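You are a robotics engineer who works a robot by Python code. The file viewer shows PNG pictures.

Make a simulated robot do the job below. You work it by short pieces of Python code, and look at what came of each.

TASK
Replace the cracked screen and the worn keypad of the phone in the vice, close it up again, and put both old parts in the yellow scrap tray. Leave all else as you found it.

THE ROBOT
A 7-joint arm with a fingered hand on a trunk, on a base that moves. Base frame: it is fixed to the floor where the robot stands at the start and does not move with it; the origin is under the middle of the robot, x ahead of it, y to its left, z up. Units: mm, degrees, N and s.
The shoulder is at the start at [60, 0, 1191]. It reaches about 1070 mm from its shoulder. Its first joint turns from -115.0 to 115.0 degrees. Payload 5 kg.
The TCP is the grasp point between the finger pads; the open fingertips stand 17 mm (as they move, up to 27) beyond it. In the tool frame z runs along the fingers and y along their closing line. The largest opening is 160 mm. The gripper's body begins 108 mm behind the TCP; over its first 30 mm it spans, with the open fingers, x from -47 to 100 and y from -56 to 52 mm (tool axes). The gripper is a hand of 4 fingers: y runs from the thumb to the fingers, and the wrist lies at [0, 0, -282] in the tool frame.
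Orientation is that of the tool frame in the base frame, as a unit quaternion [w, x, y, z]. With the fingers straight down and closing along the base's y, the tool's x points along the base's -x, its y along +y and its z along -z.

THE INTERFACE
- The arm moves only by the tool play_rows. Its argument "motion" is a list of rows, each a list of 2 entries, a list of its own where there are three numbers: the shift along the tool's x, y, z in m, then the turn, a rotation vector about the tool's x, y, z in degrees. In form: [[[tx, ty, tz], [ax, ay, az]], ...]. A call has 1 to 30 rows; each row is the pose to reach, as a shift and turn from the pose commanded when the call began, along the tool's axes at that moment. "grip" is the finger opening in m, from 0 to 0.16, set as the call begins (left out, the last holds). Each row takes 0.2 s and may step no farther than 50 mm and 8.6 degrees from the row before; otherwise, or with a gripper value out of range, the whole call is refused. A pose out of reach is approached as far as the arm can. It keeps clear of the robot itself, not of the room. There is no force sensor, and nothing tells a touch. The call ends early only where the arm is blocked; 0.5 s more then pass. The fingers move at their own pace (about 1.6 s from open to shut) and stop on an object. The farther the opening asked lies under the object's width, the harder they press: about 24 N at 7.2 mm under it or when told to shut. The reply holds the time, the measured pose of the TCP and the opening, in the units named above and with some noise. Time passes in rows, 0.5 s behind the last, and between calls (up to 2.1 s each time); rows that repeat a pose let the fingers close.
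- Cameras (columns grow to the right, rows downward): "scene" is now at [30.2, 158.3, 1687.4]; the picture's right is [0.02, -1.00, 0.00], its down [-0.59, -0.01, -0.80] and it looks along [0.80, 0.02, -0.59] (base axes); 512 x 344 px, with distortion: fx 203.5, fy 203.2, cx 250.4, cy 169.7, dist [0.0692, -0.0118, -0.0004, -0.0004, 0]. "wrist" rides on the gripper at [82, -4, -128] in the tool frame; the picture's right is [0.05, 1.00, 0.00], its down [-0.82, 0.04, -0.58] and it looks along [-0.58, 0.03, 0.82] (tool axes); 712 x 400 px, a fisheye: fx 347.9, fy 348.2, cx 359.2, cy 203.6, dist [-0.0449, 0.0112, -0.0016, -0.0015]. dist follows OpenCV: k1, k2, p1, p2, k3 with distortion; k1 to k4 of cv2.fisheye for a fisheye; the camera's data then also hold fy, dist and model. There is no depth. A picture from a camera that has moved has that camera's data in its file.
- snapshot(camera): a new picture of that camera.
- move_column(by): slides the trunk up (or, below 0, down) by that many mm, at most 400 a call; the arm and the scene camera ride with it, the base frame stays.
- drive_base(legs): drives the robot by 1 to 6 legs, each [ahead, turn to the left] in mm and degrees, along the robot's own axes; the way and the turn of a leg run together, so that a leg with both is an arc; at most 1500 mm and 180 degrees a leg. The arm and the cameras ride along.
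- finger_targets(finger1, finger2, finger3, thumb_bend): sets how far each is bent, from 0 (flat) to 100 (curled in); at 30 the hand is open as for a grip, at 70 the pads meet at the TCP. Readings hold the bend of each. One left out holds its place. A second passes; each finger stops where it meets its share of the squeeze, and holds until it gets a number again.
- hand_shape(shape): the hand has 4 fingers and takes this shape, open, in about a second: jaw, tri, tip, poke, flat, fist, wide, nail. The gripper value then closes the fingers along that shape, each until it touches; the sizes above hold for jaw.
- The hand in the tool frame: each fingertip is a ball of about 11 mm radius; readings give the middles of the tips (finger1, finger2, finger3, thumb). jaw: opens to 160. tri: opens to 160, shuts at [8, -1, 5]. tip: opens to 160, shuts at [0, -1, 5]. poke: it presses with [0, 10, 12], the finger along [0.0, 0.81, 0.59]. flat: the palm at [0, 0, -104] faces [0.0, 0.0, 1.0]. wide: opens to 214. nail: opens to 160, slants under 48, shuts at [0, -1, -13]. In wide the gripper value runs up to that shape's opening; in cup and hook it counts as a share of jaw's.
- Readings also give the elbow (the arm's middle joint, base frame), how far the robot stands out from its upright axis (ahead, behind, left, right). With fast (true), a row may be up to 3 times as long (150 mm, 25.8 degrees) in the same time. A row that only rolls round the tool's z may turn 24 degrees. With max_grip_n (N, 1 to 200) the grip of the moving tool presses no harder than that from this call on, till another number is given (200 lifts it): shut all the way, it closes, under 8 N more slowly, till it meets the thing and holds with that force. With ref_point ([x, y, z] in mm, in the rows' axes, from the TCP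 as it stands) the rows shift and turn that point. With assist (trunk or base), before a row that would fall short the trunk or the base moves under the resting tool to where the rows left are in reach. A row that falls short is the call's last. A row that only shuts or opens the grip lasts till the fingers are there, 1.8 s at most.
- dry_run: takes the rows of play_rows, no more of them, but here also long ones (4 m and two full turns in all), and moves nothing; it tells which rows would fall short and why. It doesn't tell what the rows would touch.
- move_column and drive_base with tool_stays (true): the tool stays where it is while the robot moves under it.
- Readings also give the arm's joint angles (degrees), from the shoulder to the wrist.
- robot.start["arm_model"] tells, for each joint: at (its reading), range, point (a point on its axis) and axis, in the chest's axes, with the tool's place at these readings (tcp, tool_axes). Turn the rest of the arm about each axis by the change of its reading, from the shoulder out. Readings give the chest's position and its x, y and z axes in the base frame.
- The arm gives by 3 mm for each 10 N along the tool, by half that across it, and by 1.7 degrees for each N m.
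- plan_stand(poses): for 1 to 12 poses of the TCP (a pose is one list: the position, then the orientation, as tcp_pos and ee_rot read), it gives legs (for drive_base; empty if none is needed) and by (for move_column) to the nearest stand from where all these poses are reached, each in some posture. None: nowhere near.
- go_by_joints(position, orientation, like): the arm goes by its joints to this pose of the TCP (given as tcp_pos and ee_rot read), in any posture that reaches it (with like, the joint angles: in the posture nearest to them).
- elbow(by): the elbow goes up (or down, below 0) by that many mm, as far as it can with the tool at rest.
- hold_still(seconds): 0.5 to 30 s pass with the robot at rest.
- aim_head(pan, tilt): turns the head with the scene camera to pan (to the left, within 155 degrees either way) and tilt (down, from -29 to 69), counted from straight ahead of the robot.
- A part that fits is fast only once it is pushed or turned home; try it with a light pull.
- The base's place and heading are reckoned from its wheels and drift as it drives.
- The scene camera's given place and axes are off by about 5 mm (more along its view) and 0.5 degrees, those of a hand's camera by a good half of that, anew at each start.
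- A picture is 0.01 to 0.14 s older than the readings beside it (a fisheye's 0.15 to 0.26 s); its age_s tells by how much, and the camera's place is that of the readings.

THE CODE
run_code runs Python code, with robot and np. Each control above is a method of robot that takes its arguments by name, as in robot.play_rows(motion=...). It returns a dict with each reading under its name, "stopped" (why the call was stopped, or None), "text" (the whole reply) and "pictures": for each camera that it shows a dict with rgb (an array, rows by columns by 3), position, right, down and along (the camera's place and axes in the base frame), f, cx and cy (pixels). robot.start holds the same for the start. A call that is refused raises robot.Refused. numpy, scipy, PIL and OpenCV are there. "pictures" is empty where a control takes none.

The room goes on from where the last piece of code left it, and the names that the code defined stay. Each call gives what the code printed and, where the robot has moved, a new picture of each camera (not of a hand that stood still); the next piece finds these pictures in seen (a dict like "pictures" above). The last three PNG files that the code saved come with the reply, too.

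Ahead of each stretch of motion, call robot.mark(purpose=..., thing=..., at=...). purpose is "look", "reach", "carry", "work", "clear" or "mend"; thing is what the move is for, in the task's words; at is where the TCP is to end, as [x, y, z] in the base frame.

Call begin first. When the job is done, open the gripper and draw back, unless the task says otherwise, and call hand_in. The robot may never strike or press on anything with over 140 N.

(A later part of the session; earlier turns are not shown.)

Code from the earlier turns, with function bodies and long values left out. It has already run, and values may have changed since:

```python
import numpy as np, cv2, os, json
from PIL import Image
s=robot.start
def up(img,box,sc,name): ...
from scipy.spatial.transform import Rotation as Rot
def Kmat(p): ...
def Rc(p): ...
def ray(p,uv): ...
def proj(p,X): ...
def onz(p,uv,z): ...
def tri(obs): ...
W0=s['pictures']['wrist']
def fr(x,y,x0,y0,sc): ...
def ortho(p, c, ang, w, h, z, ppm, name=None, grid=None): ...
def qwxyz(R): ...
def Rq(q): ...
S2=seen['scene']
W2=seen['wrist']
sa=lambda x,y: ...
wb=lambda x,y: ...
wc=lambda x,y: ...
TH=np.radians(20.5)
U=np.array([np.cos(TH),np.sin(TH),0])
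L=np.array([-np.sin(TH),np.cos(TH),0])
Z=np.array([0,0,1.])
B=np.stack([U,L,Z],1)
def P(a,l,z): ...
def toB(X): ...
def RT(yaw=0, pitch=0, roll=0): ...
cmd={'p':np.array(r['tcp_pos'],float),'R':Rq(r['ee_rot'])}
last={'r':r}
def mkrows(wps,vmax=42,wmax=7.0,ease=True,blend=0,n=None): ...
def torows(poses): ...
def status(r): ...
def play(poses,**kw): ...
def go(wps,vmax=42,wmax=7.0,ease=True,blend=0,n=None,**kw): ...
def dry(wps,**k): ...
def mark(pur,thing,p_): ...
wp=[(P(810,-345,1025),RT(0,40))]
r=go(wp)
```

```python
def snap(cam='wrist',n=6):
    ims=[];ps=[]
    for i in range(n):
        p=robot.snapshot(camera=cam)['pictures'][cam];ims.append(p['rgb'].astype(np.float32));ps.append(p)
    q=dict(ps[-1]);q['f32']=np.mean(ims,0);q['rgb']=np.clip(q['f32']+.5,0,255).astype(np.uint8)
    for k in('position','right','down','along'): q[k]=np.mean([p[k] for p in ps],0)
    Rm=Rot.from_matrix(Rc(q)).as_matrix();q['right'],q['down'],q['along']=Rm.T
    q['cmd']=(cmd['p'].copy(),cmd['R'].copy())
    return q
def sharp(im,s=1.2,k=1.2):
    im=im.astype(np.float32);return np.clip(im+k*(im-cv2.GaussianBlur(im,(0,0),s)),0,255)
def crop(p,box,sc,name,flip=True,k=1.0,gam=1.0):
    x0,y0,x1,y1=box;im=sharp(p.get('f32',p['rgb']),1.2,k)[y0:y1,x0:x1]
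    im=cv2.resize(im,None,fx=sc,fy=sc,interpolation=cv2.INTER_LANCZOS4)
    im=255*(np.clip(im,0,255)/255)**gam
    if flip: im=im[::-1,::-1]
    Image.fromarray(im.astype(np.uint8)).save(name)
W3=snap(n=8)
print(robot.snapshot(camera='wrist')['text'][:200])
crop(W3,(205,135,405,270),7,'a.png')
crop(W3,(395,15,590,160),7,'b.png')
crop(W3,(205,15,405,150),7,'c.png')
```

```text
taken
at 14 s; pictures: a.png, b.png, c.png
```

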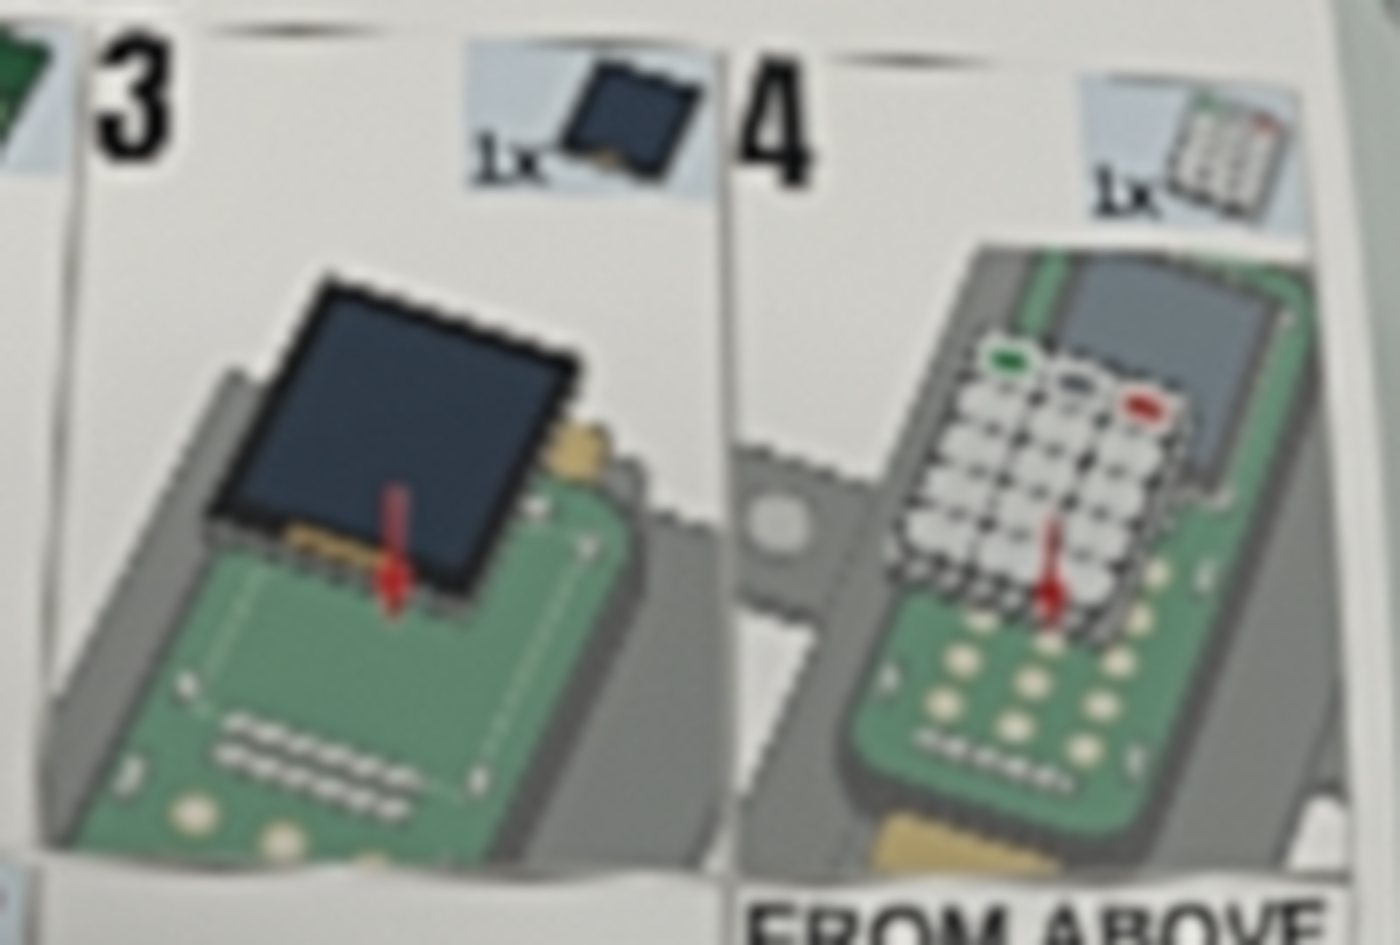

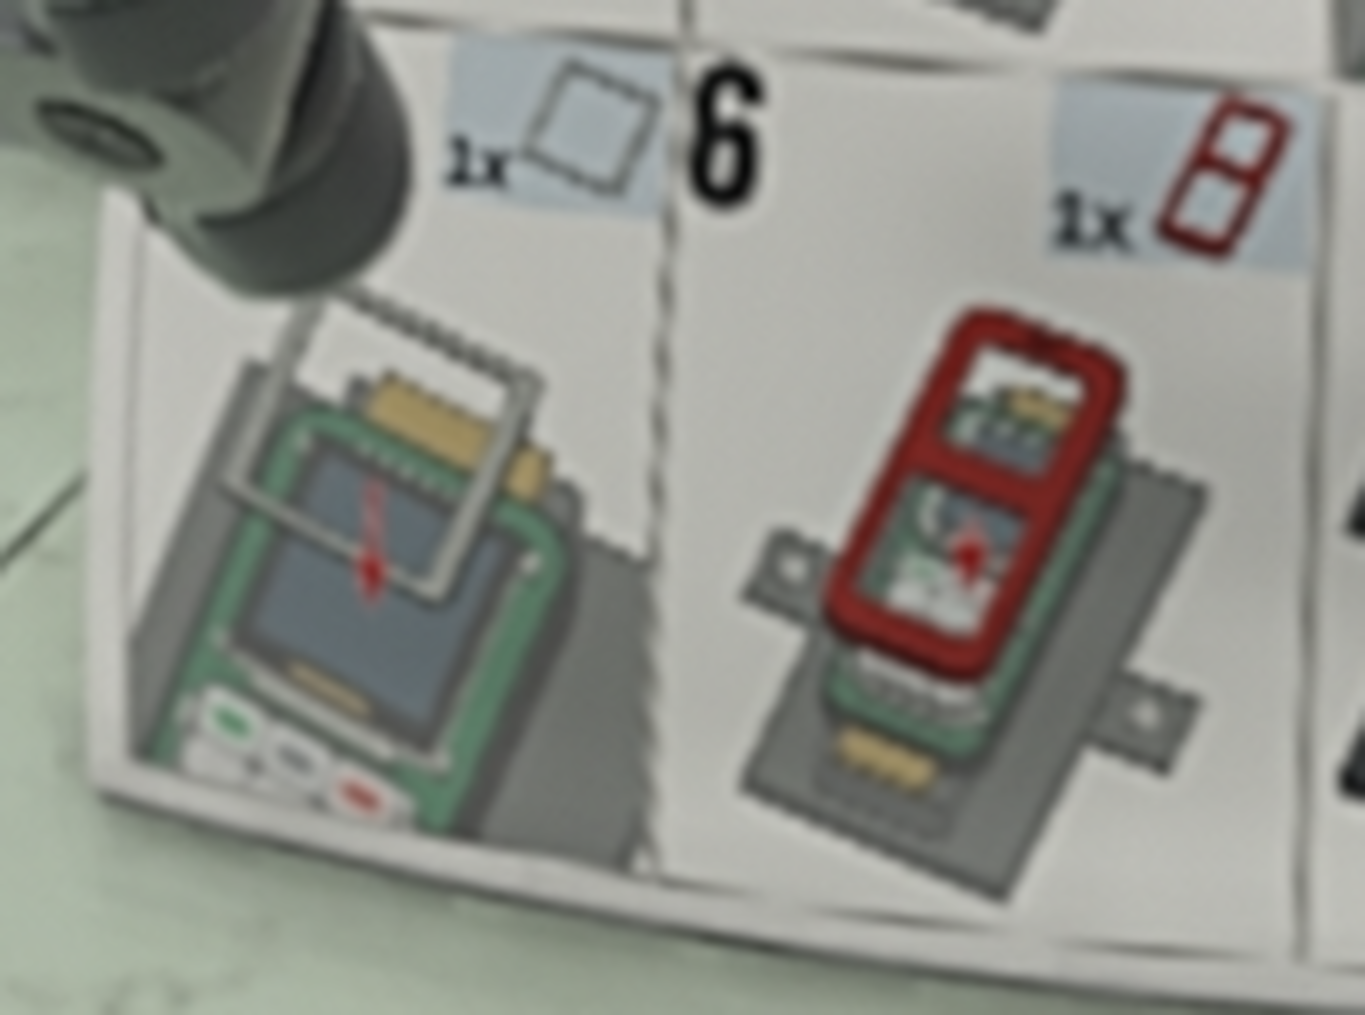

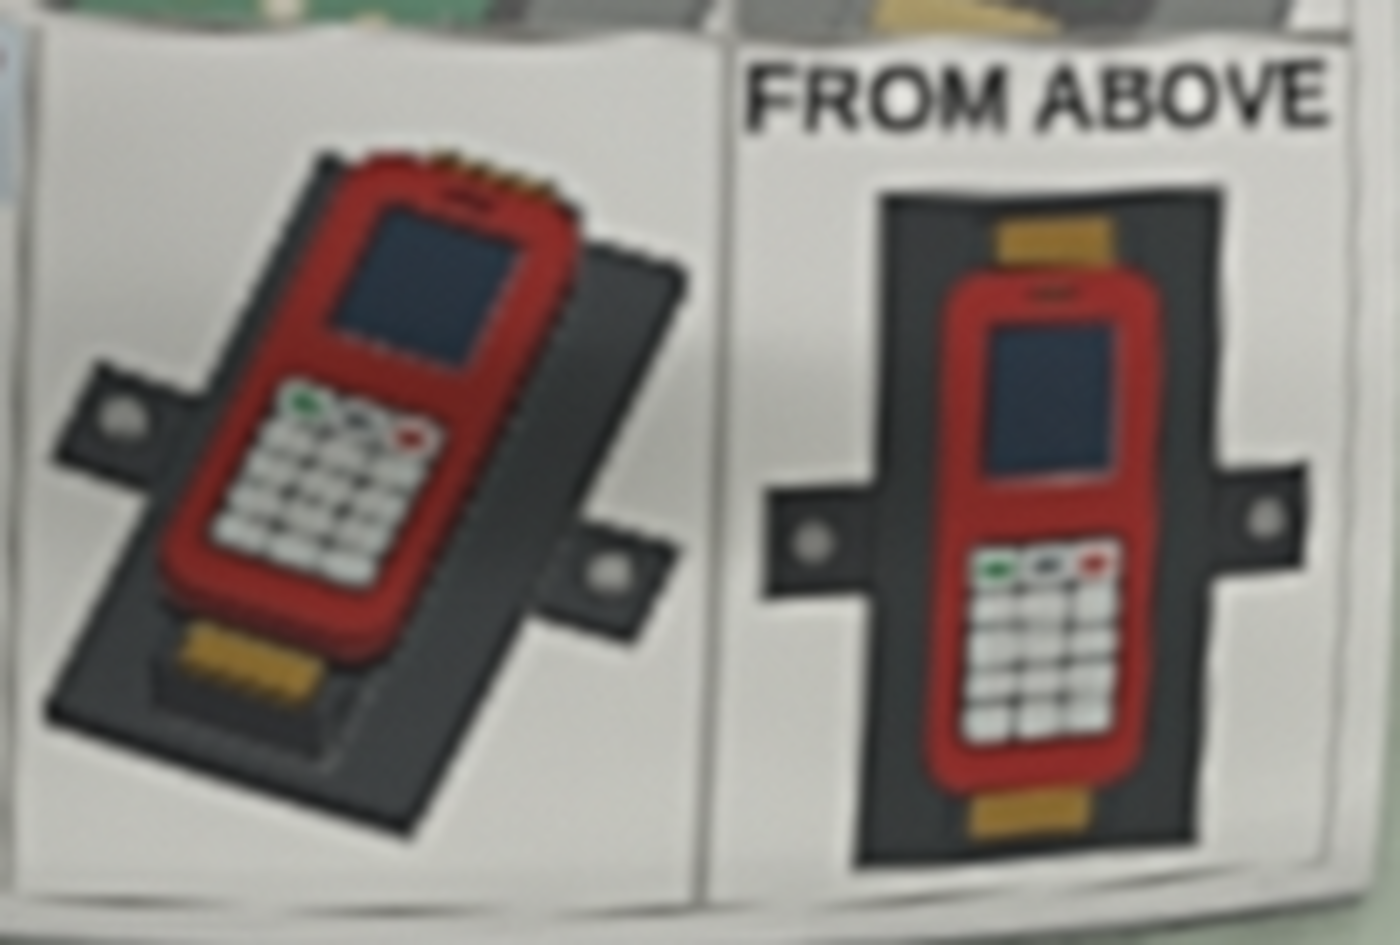

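```python
wp=[(P(667,-400,925),RT(0,0))]
mark('reach','front cover of the phone',P(667,-400,850))
r=go(wp,grip=0.085)
W4=snap()
crop(W4,(250,60,470,300),5,'a.png')
```

```text
t 15.9 stopped None tcp(bench) [ 667.8 -399.4  924.9] err [ 0.8  0.6 -0.1] rot err [ 0.2 -0.   0.1] gap 76.1 jaw bend [51.0, 51.0, 51.0, 51.0]
   tips [[30.2, 47.6, 5.8], [-0.1, 48.7, 5.5], [-29.9, 48.8, 5.4], [-0.1, -51.2, 4.0]] joints [3.0, 26.7, 1.7, 121.3, -10.7, 37.0, -99.1] chest [284.3, -319.2, 1191.3]
at 16 s; pictures: scene, wrist, a.png
```

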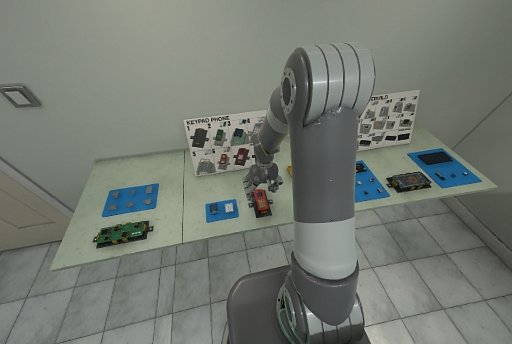

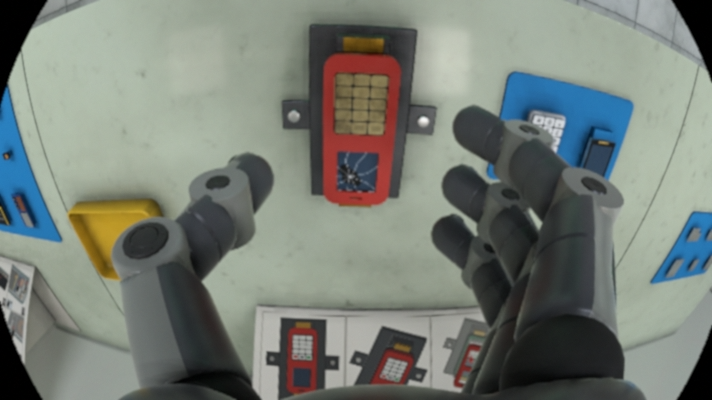

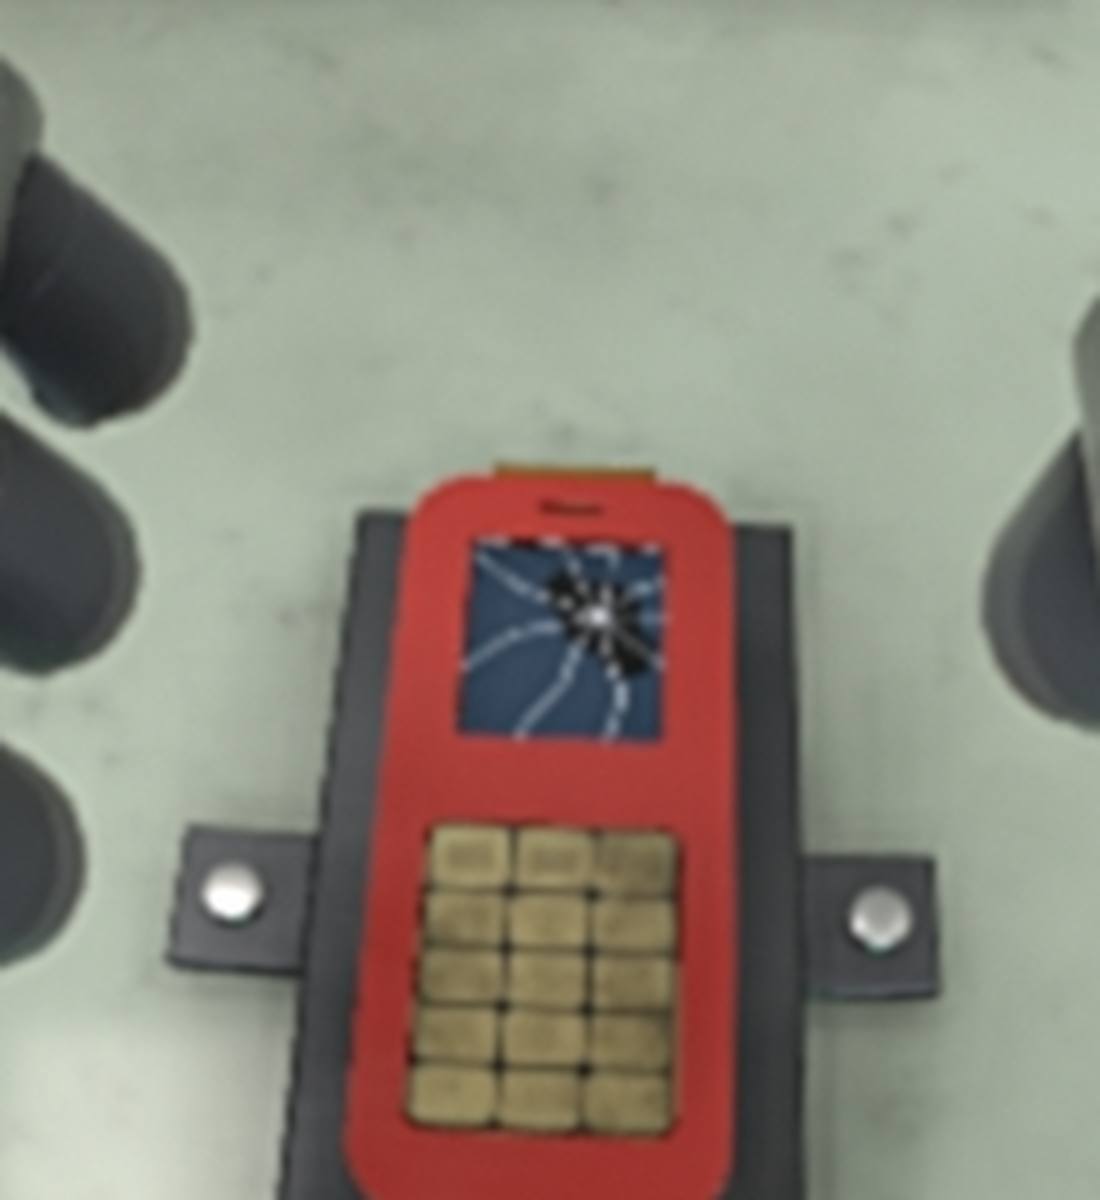

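```python
def readings():
    return robot.snapshot(camera='scene')
rr=readings();print({k:v for k,v in rr.items() if k not in('pictures',)})
np.set_printoptions(precision=3)
for p,rd in ((W0,s),(W4,last['r'])):
    R_=Rq(rd['ee_rot']);print((p['position']-rd['tcp_pos'])@R_, (R_.T@Rc(p)).T.ravel())
np.set_printoptions(precision=1)
p=robot.snapshot(camera='wrist')['pictures']['wrist'];print(list(p['position']),list(p['right']))
```

```text
{'stopped': None, 'text': 'taken', 'taken': ''}
[  83.354   -4.9   -126.734] [ 0.052  0.999 -0.002 -0.816  0.041 -0.577 -0.576  0.031  0.817]
[  82.494   -3.93  -127.992] [ 0.054  0.999  0.003 -0.815  0.046 -0.578 -0.577  0.029  0.816]
[np.float64(689.7), np.float64(-173.4), np.float64(1052.8)] [np.float64(-0.4026), np.float64(0.9153), np.float64(0.0012)]
at 16 s; pictures: none, as the robot has not moved
```

```python
def rest():
    r=robot.hold_still(seconds=0.5);last['r']=r;status(r);return r
r=rest()
W4=snap(n=8);W4['rd']=r
np.set_printoptions(precision=3)
R_=Rq(r['ee_rot']);print((W4['position']-r['tcp_pos'])@R_, (R_.T@Rc(W4)).T.ravel())
rd2={'tcp_pos':[828.0,-359.2,957.9],'ee_rot':[0,-0.187,0.982,-0.001]}
R_=Rq(rd2['ee_rot']);print((W2['position']-rd2['tcp_pos'])@R_, (R_.T@Rc(W2)).T.ravel())
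R_=W3['cmd'][1];print((W3['position']-W3['cmd'][0])@R_, (R_.T@Rc(W3)).T.ravel())
np.set_printoptions(precision=1)
def sphere_outline(p,c,rad):
    d=c-p['position'];D=np.linalg.norm(d);d/=D;e1=np.cross(d,[0,0,1.]);e1/=np.linalg.norm(e1);e2=np.cross(d,e1)
    a=np.arcsin(rad/D);t=np.linspace(0,2*np.pi,60)
    return proj(p,p['position']+100*(np.cos(a)*d+np.sin(a)*(np.cos(t)[:,None]*e1+np.sin(t)[:,None]*e2)))
def overlay(p,box,sc,name,lines=(),pts=(),gam=1.0,k=1.0,flip=False):
    x0,y0,x1,y1=box;im=sharp(p.get('f32',p['rgb']),1.2,k)[y0:y1,x0:x1]
    im=cv2.resize(im,None,fx=sc,fy=sc,interpolation=cv2.INTER_LANCZOS4)
    im=np.ascontiguousarray((255*(np.clip(im,0,255)/255)**gam).astype(np.uint8))
    f=lambda uv:((np.atleast_2d(uv)-[x0,y0]+.5)*sc-.5)
    for ln in lines: cv2.polylines(im,[(f(ln)*16).astype(np.int32)],False,(0,255,0),1,cv2.LINE_AA,4)
    for q in pts:
        for u in f(q): cv2.drawMarker(im,(int(round(u[0])),int(round(u[1]))),(0,255,255),cv2.MARKER_CROSS,9,1)
    if flip: im=im[::-1,::-1]
    Image.fromarray(im).save(name)
R_=Rq(r['ee_rot']);tips=np.array(r['tcp_pos'])+np.array(r['fingertips'])@R_.T
overlay(W4,(180,90,560,290),4,'a.png',[sphere_outline(W4,c,11) for c in tips],[proj(W4,tips)],gam=0.6)
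```

```text
t 16.5 stopped None tcp(bench) [ 668.1 -399.3  925. ] err [1.1 0.7 0. ] rot err [ 0.1 -0.   0.1] gap 84.0 jaw bend [49.0, 49.0, 49.0, 49.0]
   tips [[30.3, 53.6, 6.4], [0.5, 53.3, 6.1], [-29.2, 53.1, 6.1], [-0.1, -55.2, 4.3]] joints [3.0, 26.7, 1.7, 121.2, -10.7, 37.1, -99.1] chest [284.4, -319.1, 1191.3]
[  82.696   -4.408 -127.939] [ 0.054  0.999  0.001 -0.815  0.044 -0.578 -0.578  0.031  0.816]
[  81.959   -4.546 -127.261] [ 0.052  0.999 -0.003 -0.815  0.041 -0.578 -0.577  0.032  0.816]
[  81.016   -3.846 -128.29 ] [ 0.053  0.999  0.    -0.817  0.043 -0.576 -0.575  0.03   0.818]
at 17 s; pictures: scene, wrist, a.png
```

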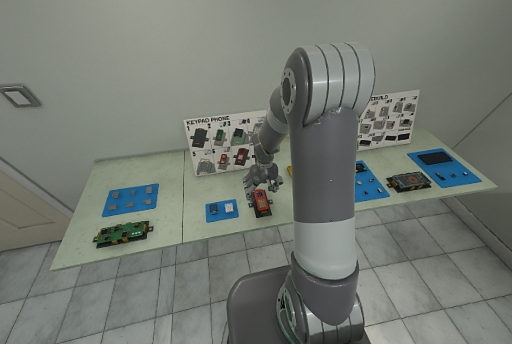

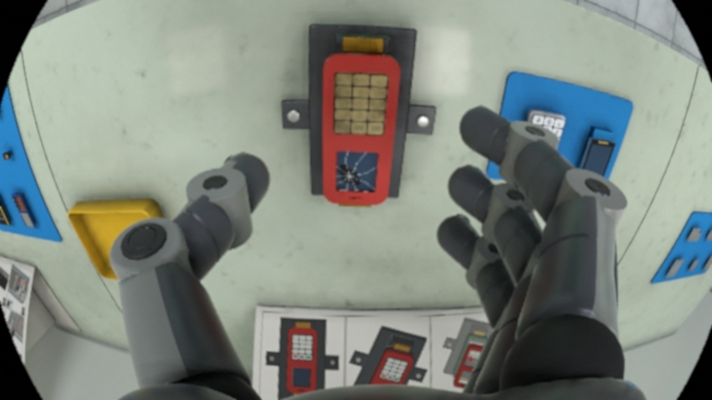

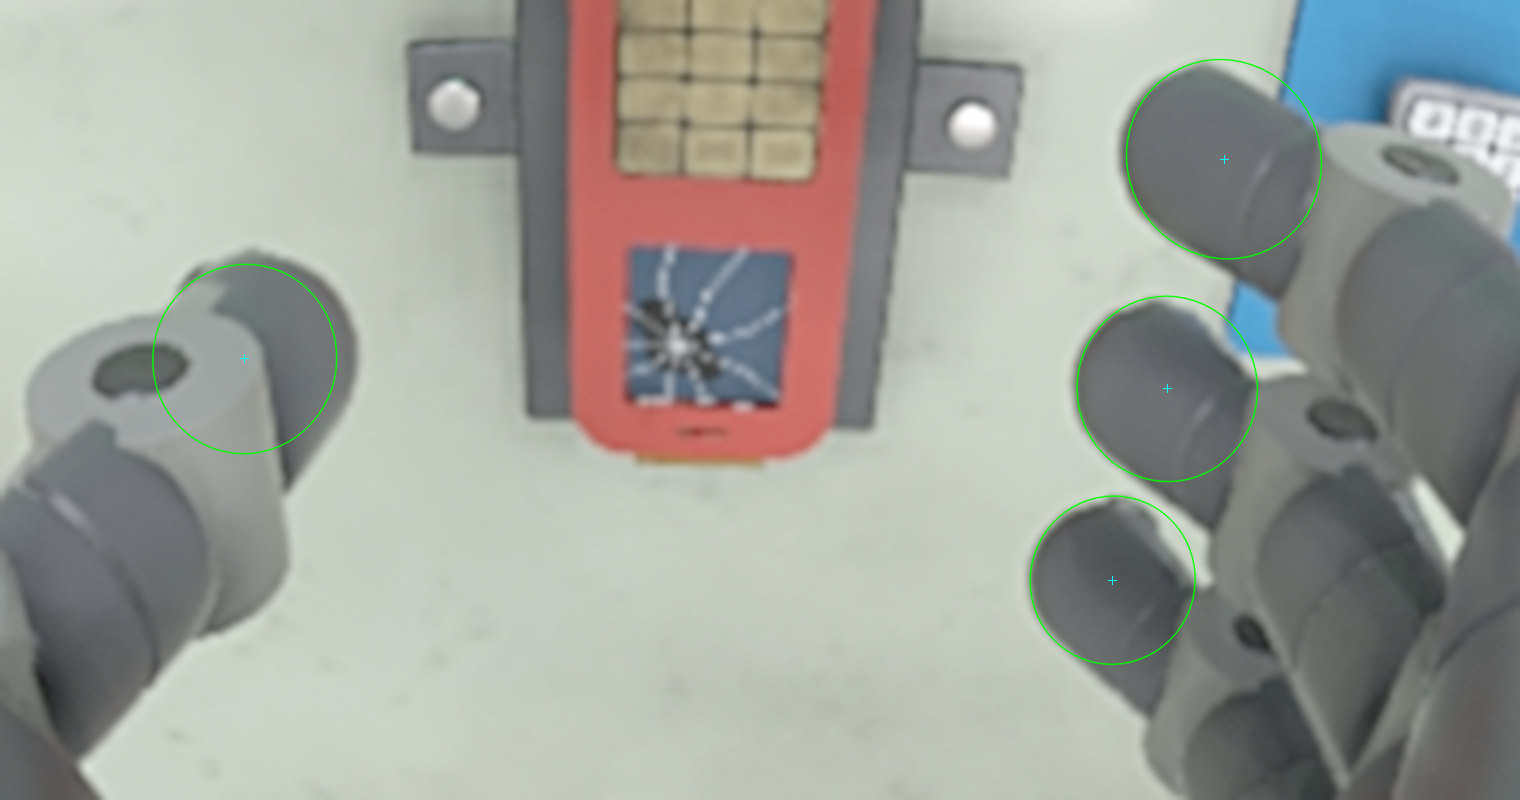

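```python
def orthoB(p,a,l,z,w,h,ppm,k=0.8,gam=1.0,yaw=0):
    W,H=int(round(w*ppm)),int(round(h*ppm))
    xs=(np.arange(W)-W/2+.5)/ppm; ys=(H/2-.5-np.arange(H))/ppm
    XX,YY=np.meshgrid(xs,ys);y=np.radians(yaw);u=np.cos(y)*U+np.sin(y)*L;lf=np.cos(y)*L-np.sin(y)*U
    Pw=P(a,l,z)-XX[...,None]*lf+YY[...,None]*u
    uv=proj(p,Pw.reshape(-1,3)).reshape(H,W,2).astype(np.float32)
    src=p.get('f32',p['rgb']).astype(np.float32)
    if k: src=sharp(src,1.2,k)
    im=cv2.remap(src,uv[...,0],uv[...,1],cv2.INTER_CUBIC)
    return 255*(np.clip(im,0,255)/255)**gam
def gridded(im,a,l,w,h,ppm,g=10,full=False):
    im=np.ascontiguousarray(im.astype(np.uint8));H,W=im.shape[:2]
    for v in np.arange(np.ceil((l-w/2)/g)*g,l+w/2,g):
        x=int(round(W/2-.5-(v-l)*ppm));cv2.line(im,(x,0),(x,H if full else 10),(255,255,0),1);cv2.line(im,(x,H-10),(x,H),(255,255,0),1);cv2.putText(im,'%d'%v,(x-14,22),0,.38,(0,0,255),1)
    for v in np.arange(np.ceil((a-h/2)/g)*g,a+h/2,g):
        y=int(round(H/2-.5-(v-a)*ppm));cv2.line(im,(0,y),(W if full else 10,y),(255,255,0),1);cv2.line(im,(W-10,y),(W,y),(255,255,0),1);cv2.putText(im,'%d'%v,(12,y+4),0,.38,(0,0,255),1)
    return im
def show(ims,name): Image.fromarray(np.hstack([i.astype(np.uint8) for i in ims])).save(name)
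def sweep(p,q,a,l,w,h,zs,ppm=3):
    out=[]
    for z in zs:
        A=orthoB(p,a,l,z,w,h,ppm,0);Bq=orthoB(q,a,l,z,w+16,h+16,ppm,0)
        m=cv2.matchTemplate(Bq.astype(np.float32),A.astype(np.float32),cv2.TM_CCOEFF_NORMED)
        _,mx,_,(x,y)=cv2.minMaxLoc(m)
        dx=dy=0
        if 0<x<m.shape[1]-1: dx=.5*(m[y,x-1]-m[y,x+1])/(m[y,x-1]-2*m[y,x]+m[y,x+1])
        if 0<y<m.shape[0]-1: dy=.5*(m[y-1,x]-m[y+1,x])/(m[y-1,x]-2*m[y,x]+m[y+1,x])
        out.append((z,round(mx,3),round(-((y+dy)/ppm-8),2),round(-((x+dx)/ppm-8),2)))
    return out
print(toB(W4['position']),toB(W2['position']))
print('cover',sweep(W4,W2,630,-390,30,36,[836,840,844,848]))
print('mat near',sweep(W4,W2,622,-215,170,24,[796,800,804,808]))
print('tray',sweep(W4,W2,760,-620,50,40,[816,820,824,828]))
show([gridded(orthoB(p,667,-400,842,140,170,5),667,-400,140,170,5) for p in (W4,W2)],'a.png')
```

```text
[ 585.4 -404.1 1052.9] [ 568.  -632.2 1085.2]
cover [(836, 0.479, np.float32(-1.41), -8.0), (840, 0.344, np.float32(-1.35), -8.0), (844, 0.284, np.float32(-1.14), -8.0), (848, 0.211, np.float32(-1.06), -8.0)]
mat near [(796, 0.984, np.float32(-1.37), np.float32(1.69)), (800, 0.984, np.float32(-1.52), np.float32(-0.68)), (804, 0.985, np.float32(-1.67), np.float32(-3.52)), (808, 0.985, np.float32(-1.82), np.float32(-6.45))]
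tray [(816, 0.939, np.float32(-1.58), -8.0), (820, 0.93, np.float32(-1.67), -8.0), (824, 0.904, np.float32(-1.89), -8.0), (828, 0.87, np.float32(-2.06), -8.0)]
at 17 s; pictures: a.png
```

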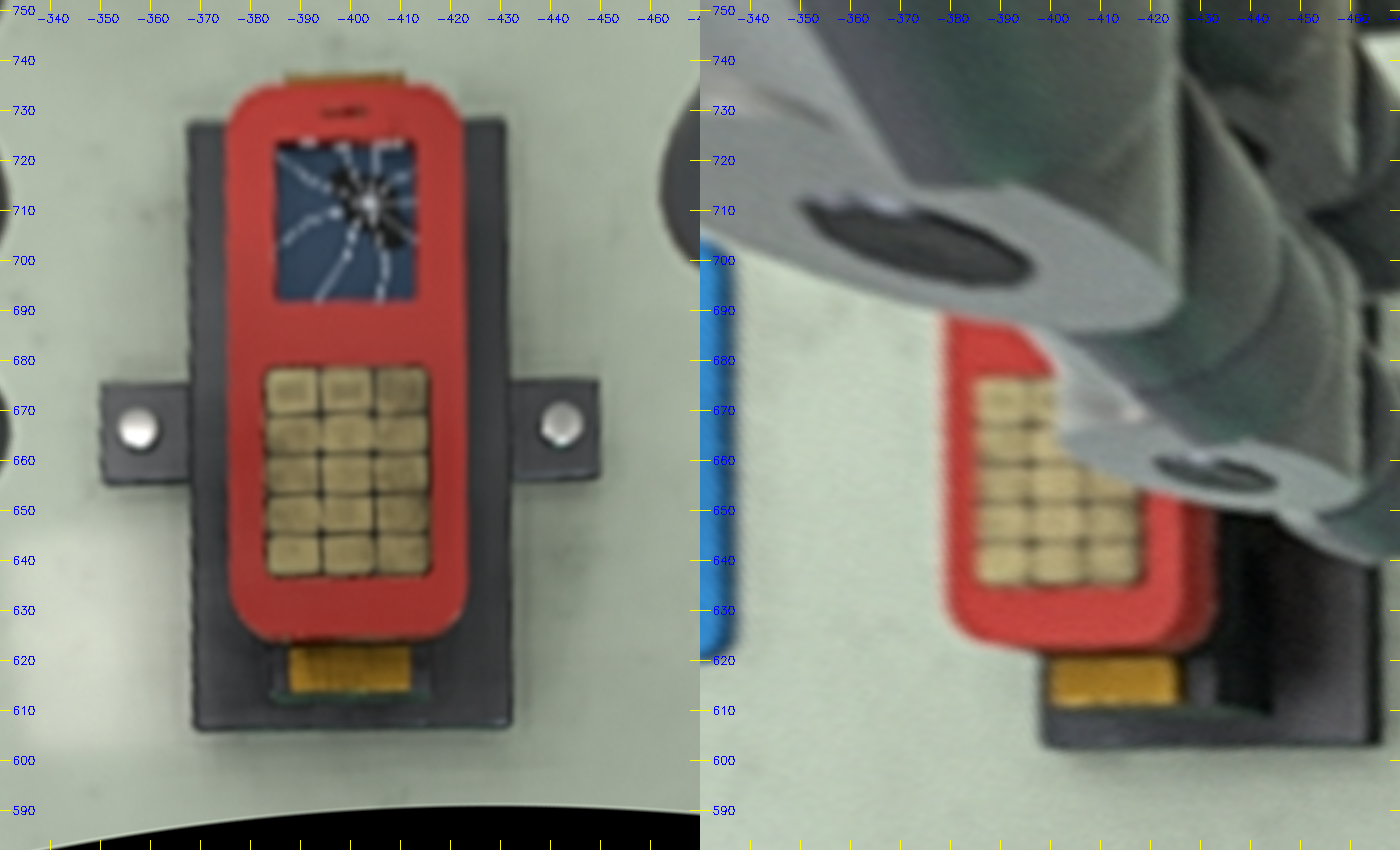

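```python
print([list(np.round(robot.snapshot(camera='wrist')['pictures']['wrist']['position'],2)) for i in range(4)])
YAW=0.3
r=go([(P(678.8,-400.2,872),RT(YAW,0))],grip=0.072)
r=rest()
W5=snap(n=8);W5['rd']=r
print(toB(W5['position']))
show([gridded(orthoB(p,675,-400,839,100,150,6),675,-400,100,150,6) for p in (W4,W5)],'a.png')
```

```text
[[np.float64(689.8), np.float64(-173.5), np.float64(1052.9)], [np.float64(689.8), np.float64(-173.5), np.float64(1052.9)], [np.float64(689.8), np.float64(-173.5), np.float64(1052.9)], [np.float64(689.8), np.float64(-173.5), np.float64(1052.9)]]
t 17.4 stopped None tcp(bench) [ 679.2 -401.2  870.3] err [ 0.4 -1.  -1.7] rot err [ 0.1  0.1 -0.2] gap 68.6 jaw bend [52.0, 52.0, 52.0, 53.0]
   tips [[29.4, 45.7, 5.9], [0.2, 46.7, 5.0], [-30.2, 45.5, 6.4], [0.2, -46.4, 3.8]] joints [1.7, 34.8, 0.2, 118.7, -7.9, 30.7, -98.4] chest [284.3, -319.0, 1191.6]
t 17.9 stopped None tcp(bench) [ 679.  -401.2  870.6] err [ 0.2 -1.  -1.4] rot err [ 0.1 -0.  -0.2] gap 71.3 jaw bend [52.0, 52.0, 52.0, 52.0]
   tips [[29.4, 45.7, 5.9], [0.2, 46.7, 5.0], [-30.2, 45.5, 6.4], [0.0, -48.0, 4.1]] joints [1.8, 34.7, 0.3, 118.9, -7.8, 30.5, -98.4] chest [284.3, -319.1, 1191.5]
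[ 596.7 -405.8  999.2]
at 18 s; pictures: scene, wrist, a.png
```

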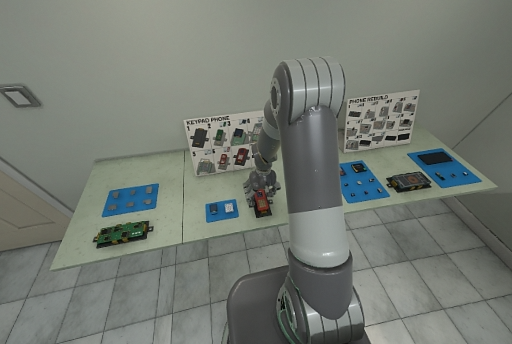

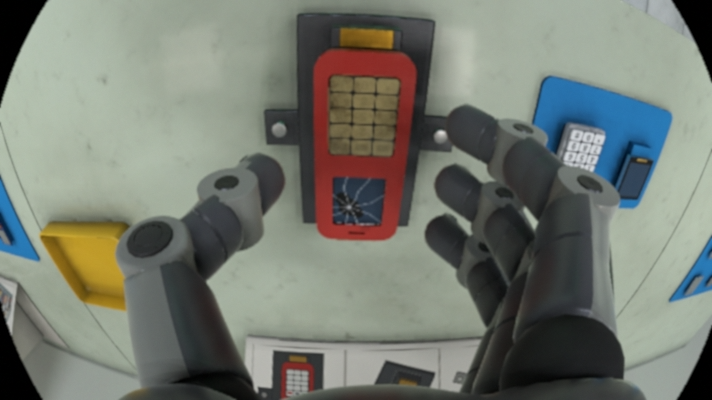

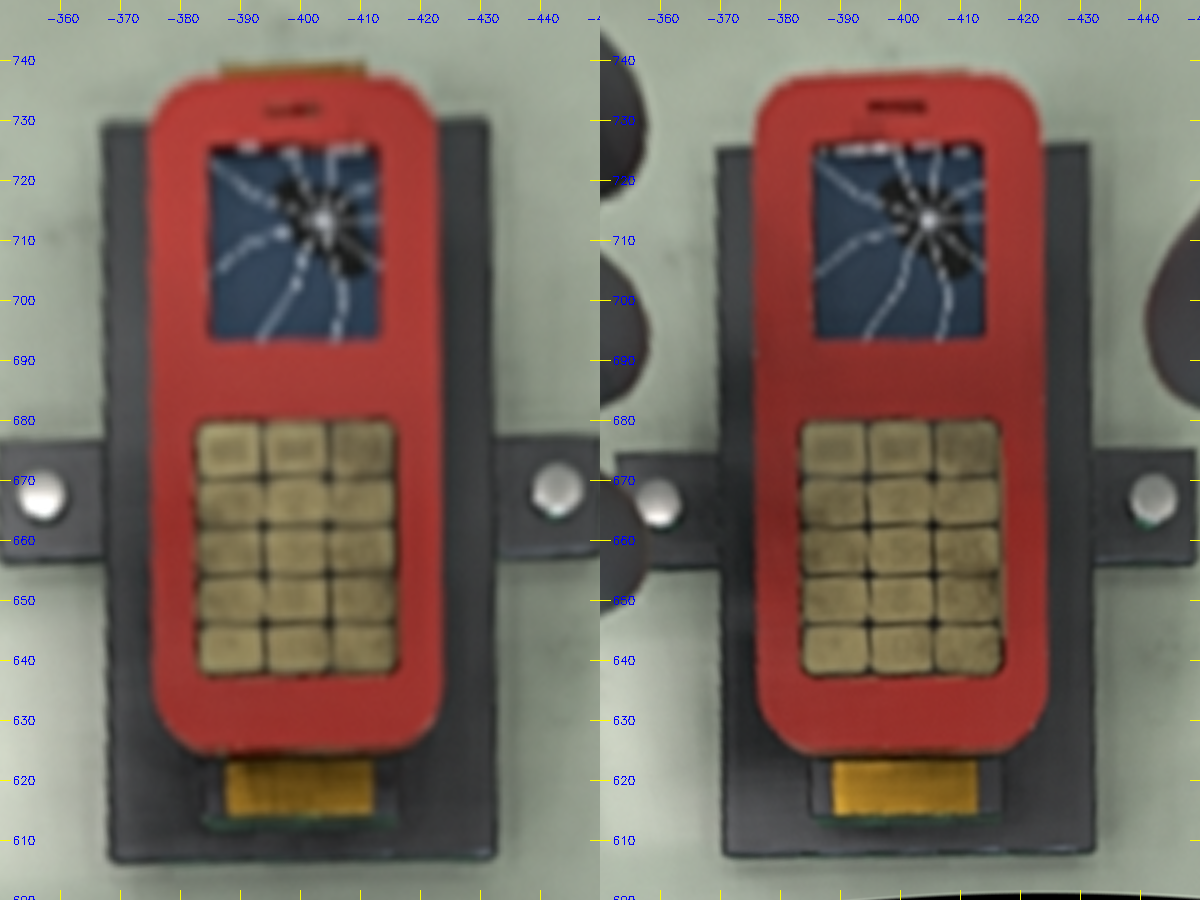

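```python
a1=gridded(orthoB(W2,635,-412,839,70,60,10,k=1.5,gam=0.6),635,-412,70,60,10,5)
a2=gridded(orthoB(W0,635+0,-412,839,70,60,10,k=1.5,gam=0.6),635,-412,70,60,10,5)
show([a1],'a.png')
crop(W0,(385,265,475,360),10,'b.png',gam=0.6,k=1.5)
crop(W5,(520,60,690,220),7,'c.png',gam=0.9,k=1.2)
```

```text
at 18 s; pictures: a.png, b.png, c.png
```

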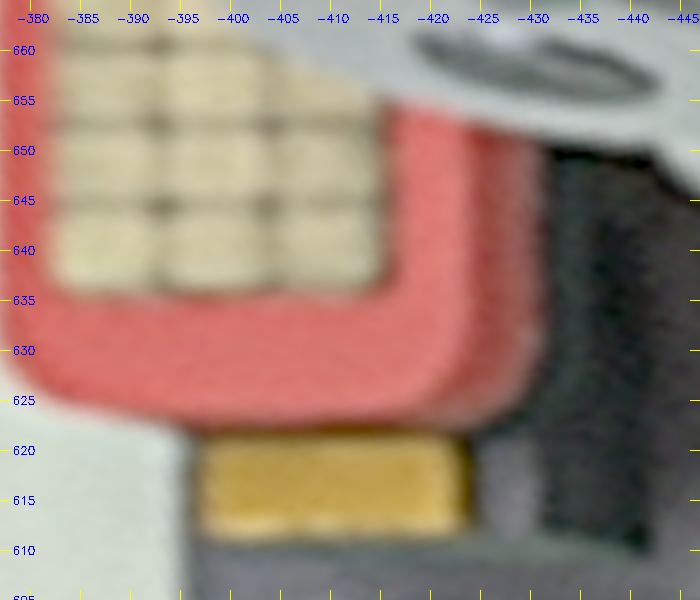

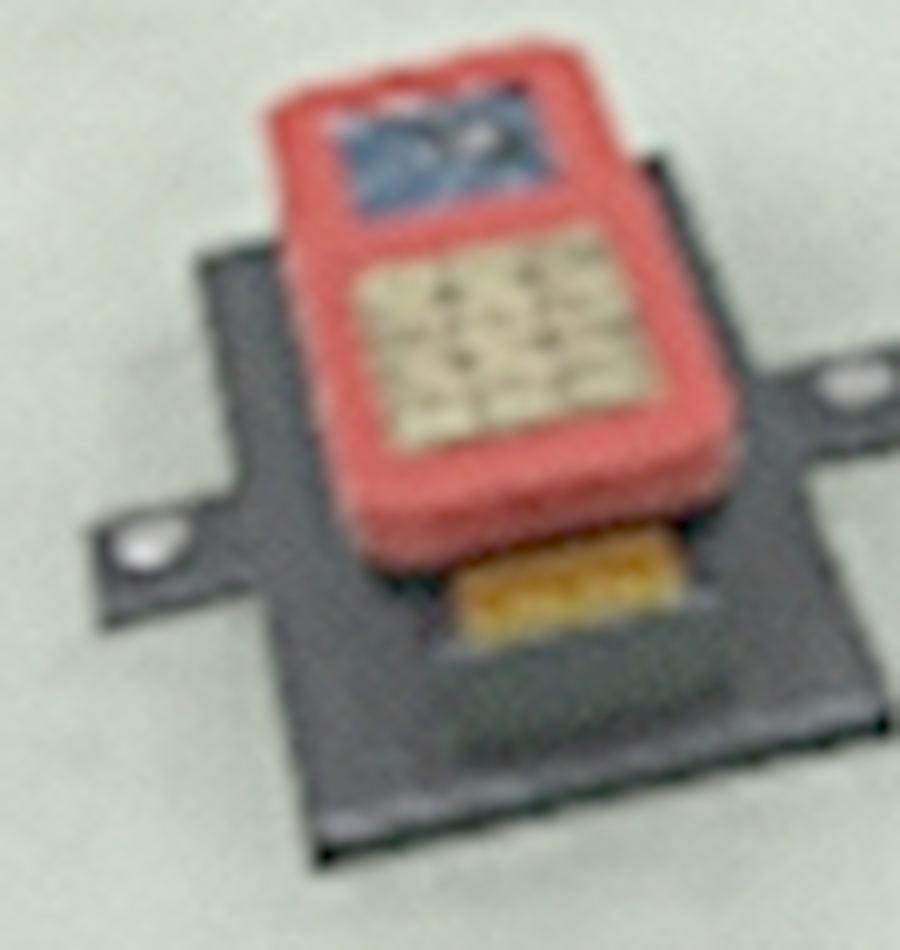

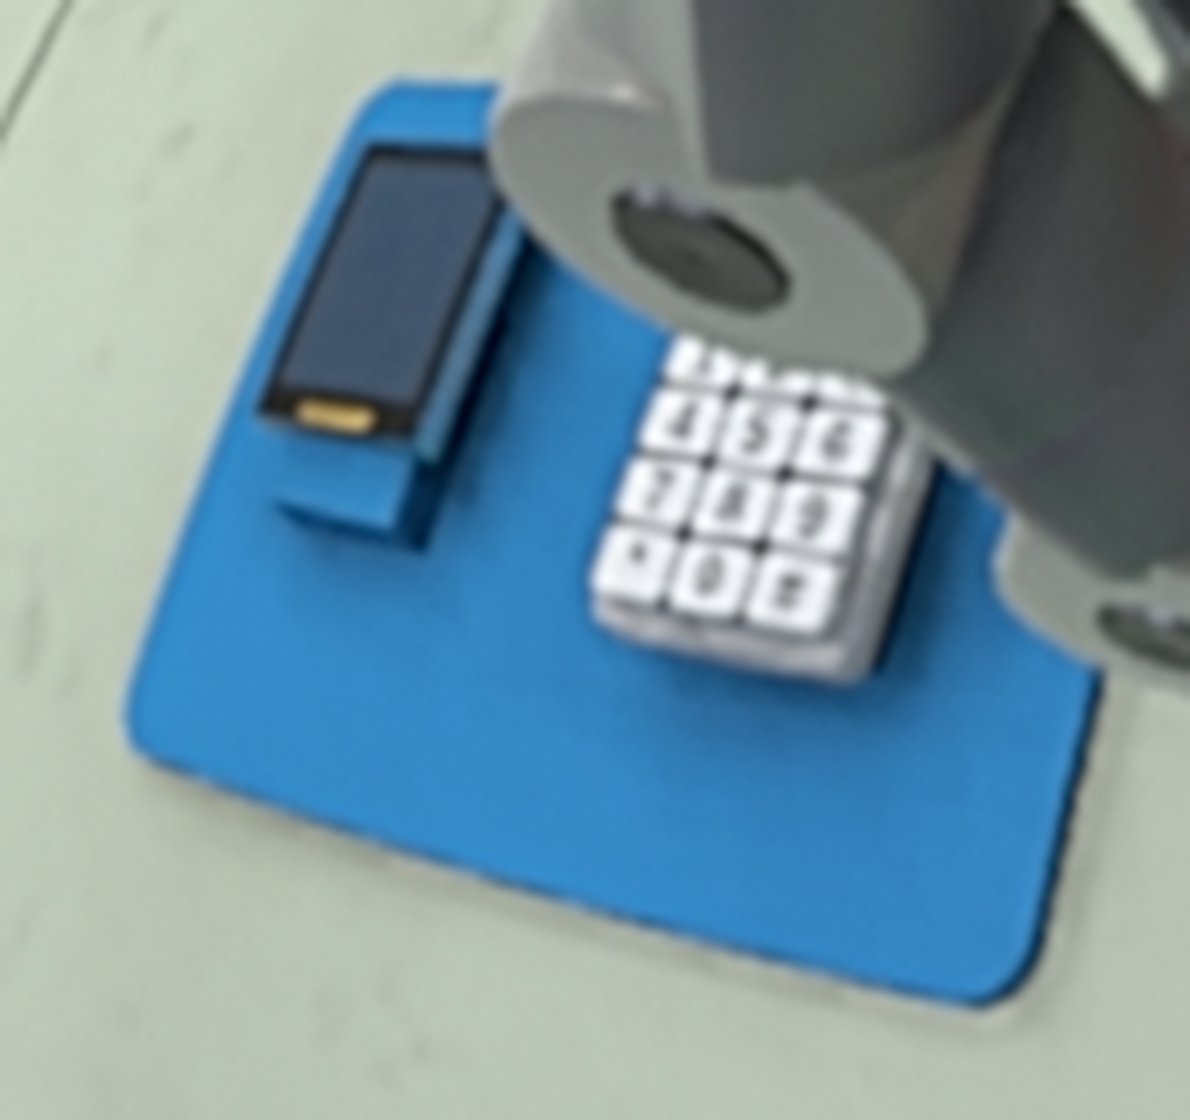

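```python
r=go([(P(680.3,-399.2,842.3),RT(YAW+0.1,0))],vmax=14)
W6=snap(n=6);W6['rd']=r
print(toB(W6['position']))
r=play([(cmd['p'],cmd['R'])]*2,grip=0.0,max_grip_n=22)
r=rest()
W7=snap(n=6);W7['rd']=r
print(toB(W7['position']))
show([gridded(orthoB(p,675,-400,839,100,150,6),675,-400,100,150,6) for p in (W6,W7)],'a.png')
```

```text
t 19.1 stopped None tcp(bench) [ 681.2 -400.2  842.2] err [ 0.9 -1.  -0.1] rot err [ 0.1 -0.  -0.3] gap 71.5 jaw bend [52.0, 52.0, 52.0, 52.0]
   tips [[29.4, 45.7, 5.9], [0.2, 46.7, 5.0], [-30.2, 45.5, 6.4], [-0.2, -49.7, 3.8]] joints [1.8, 38.5, 0.4, 118.0, -7.2, 27.0, -97.1] chest [284.3, -319.0, 1191.5]
[ 597.5 -404.4  969. ]
t 20.9 stopped None tcp(bench) [ 680.5 -400.1  842.1] err [ 0.2 -0.9 -0.2] rot err [ 0.2 -0.  -0.3] gap 43.0 jaw bend [59.0, 59.0, 59.0, 59.0]
   tips [[30.0, 31.3, 5.5], [0.0, 32.0, 6.6], [-29.7, 32.1, 6.1], [0.6, -33.8, 3.9]] joints [1.9, 38.6, 0.5, 118.0, -7.1, 27.0, -97.2] chest [284.4, -319.1, 1191.5]
t 21.4 stopped None tcp(bench) [ 680.5 -399.8  842.2] err [ 0.2 -0.6 -0.1] rot err [ 0.2 -0.  -0.3] gap 42.8 jaw bend [60.0, 60.0, 60.0, 59.0]
   tips [[30.1, 31.0, 6.0], [-0.1, 30.1, 5.8], [-30.0, 30.8, 5.6], [0.6, -33.8, 3.9]] joints [1.9, 38.6, 0.5, 118.0, -7.2, 27.0, -97.2] chest [284.4, -319.0, 1191.5]
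[ 597.6 -404.6  968.5]
at 21 s; pictures: scene, wrist, a.png
```

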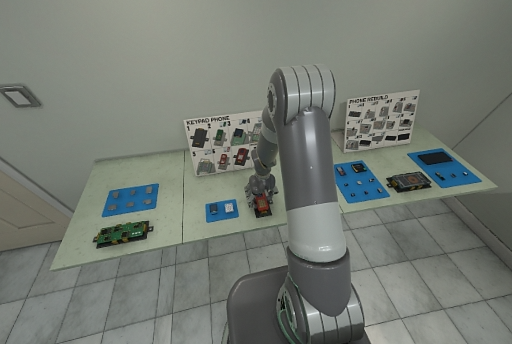

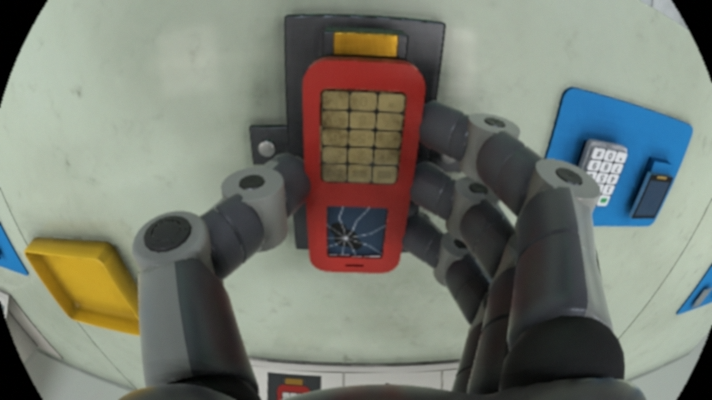

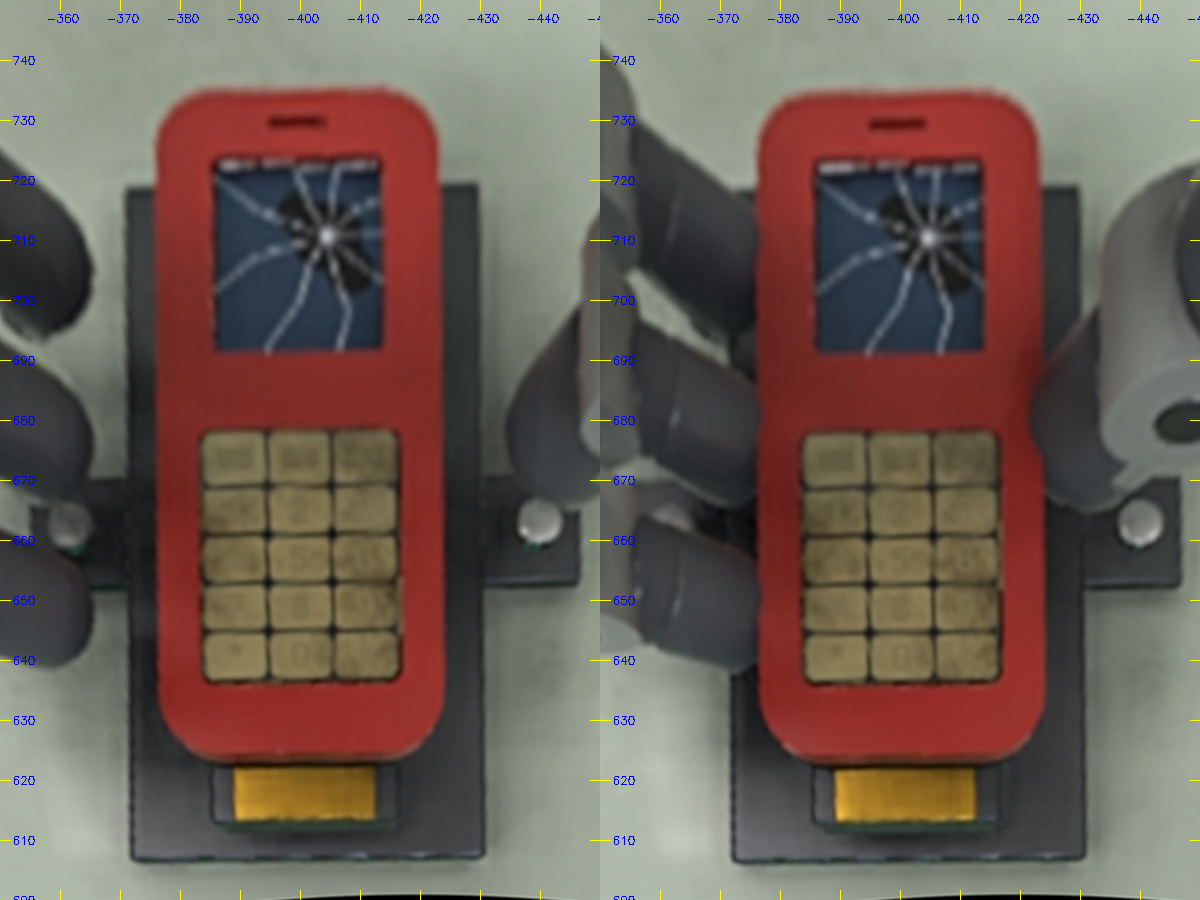

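```python
CAMP=np.array([82.2,-4.4,-127.7]);
CAMR=Rot.from_matrix(np.array([[0.053,0.999,0.0],[-0.8157,0.043,-0.577],[-0.5765,0.031,0.8165]]).T).as_matrix()
def toolcam(p):
    q=dict(p);q['position']=CAMP.copy();q['right'],q['down'],q['along']=CAMR.T;return q
def tipov(p,tips,name,box=(220,80,500,290),sc=5,gam=0.55,extra=()):
    q=toolcam(p);tips=np.array(tips)
    overlay(q,box,sc,name,[sphere_outline(q,c,rad) for c,rad in zip(tips,(11,11,11,13))]+list(extra),[proj(q,tips)],gam=gam)
tipov(W7,W7['rd']['fingertips'],'a.png')
tipov(W6,W6['rd']['fingertips'],'b.png')
```

```text
at 21 s; pictures: a.png, b.png
```

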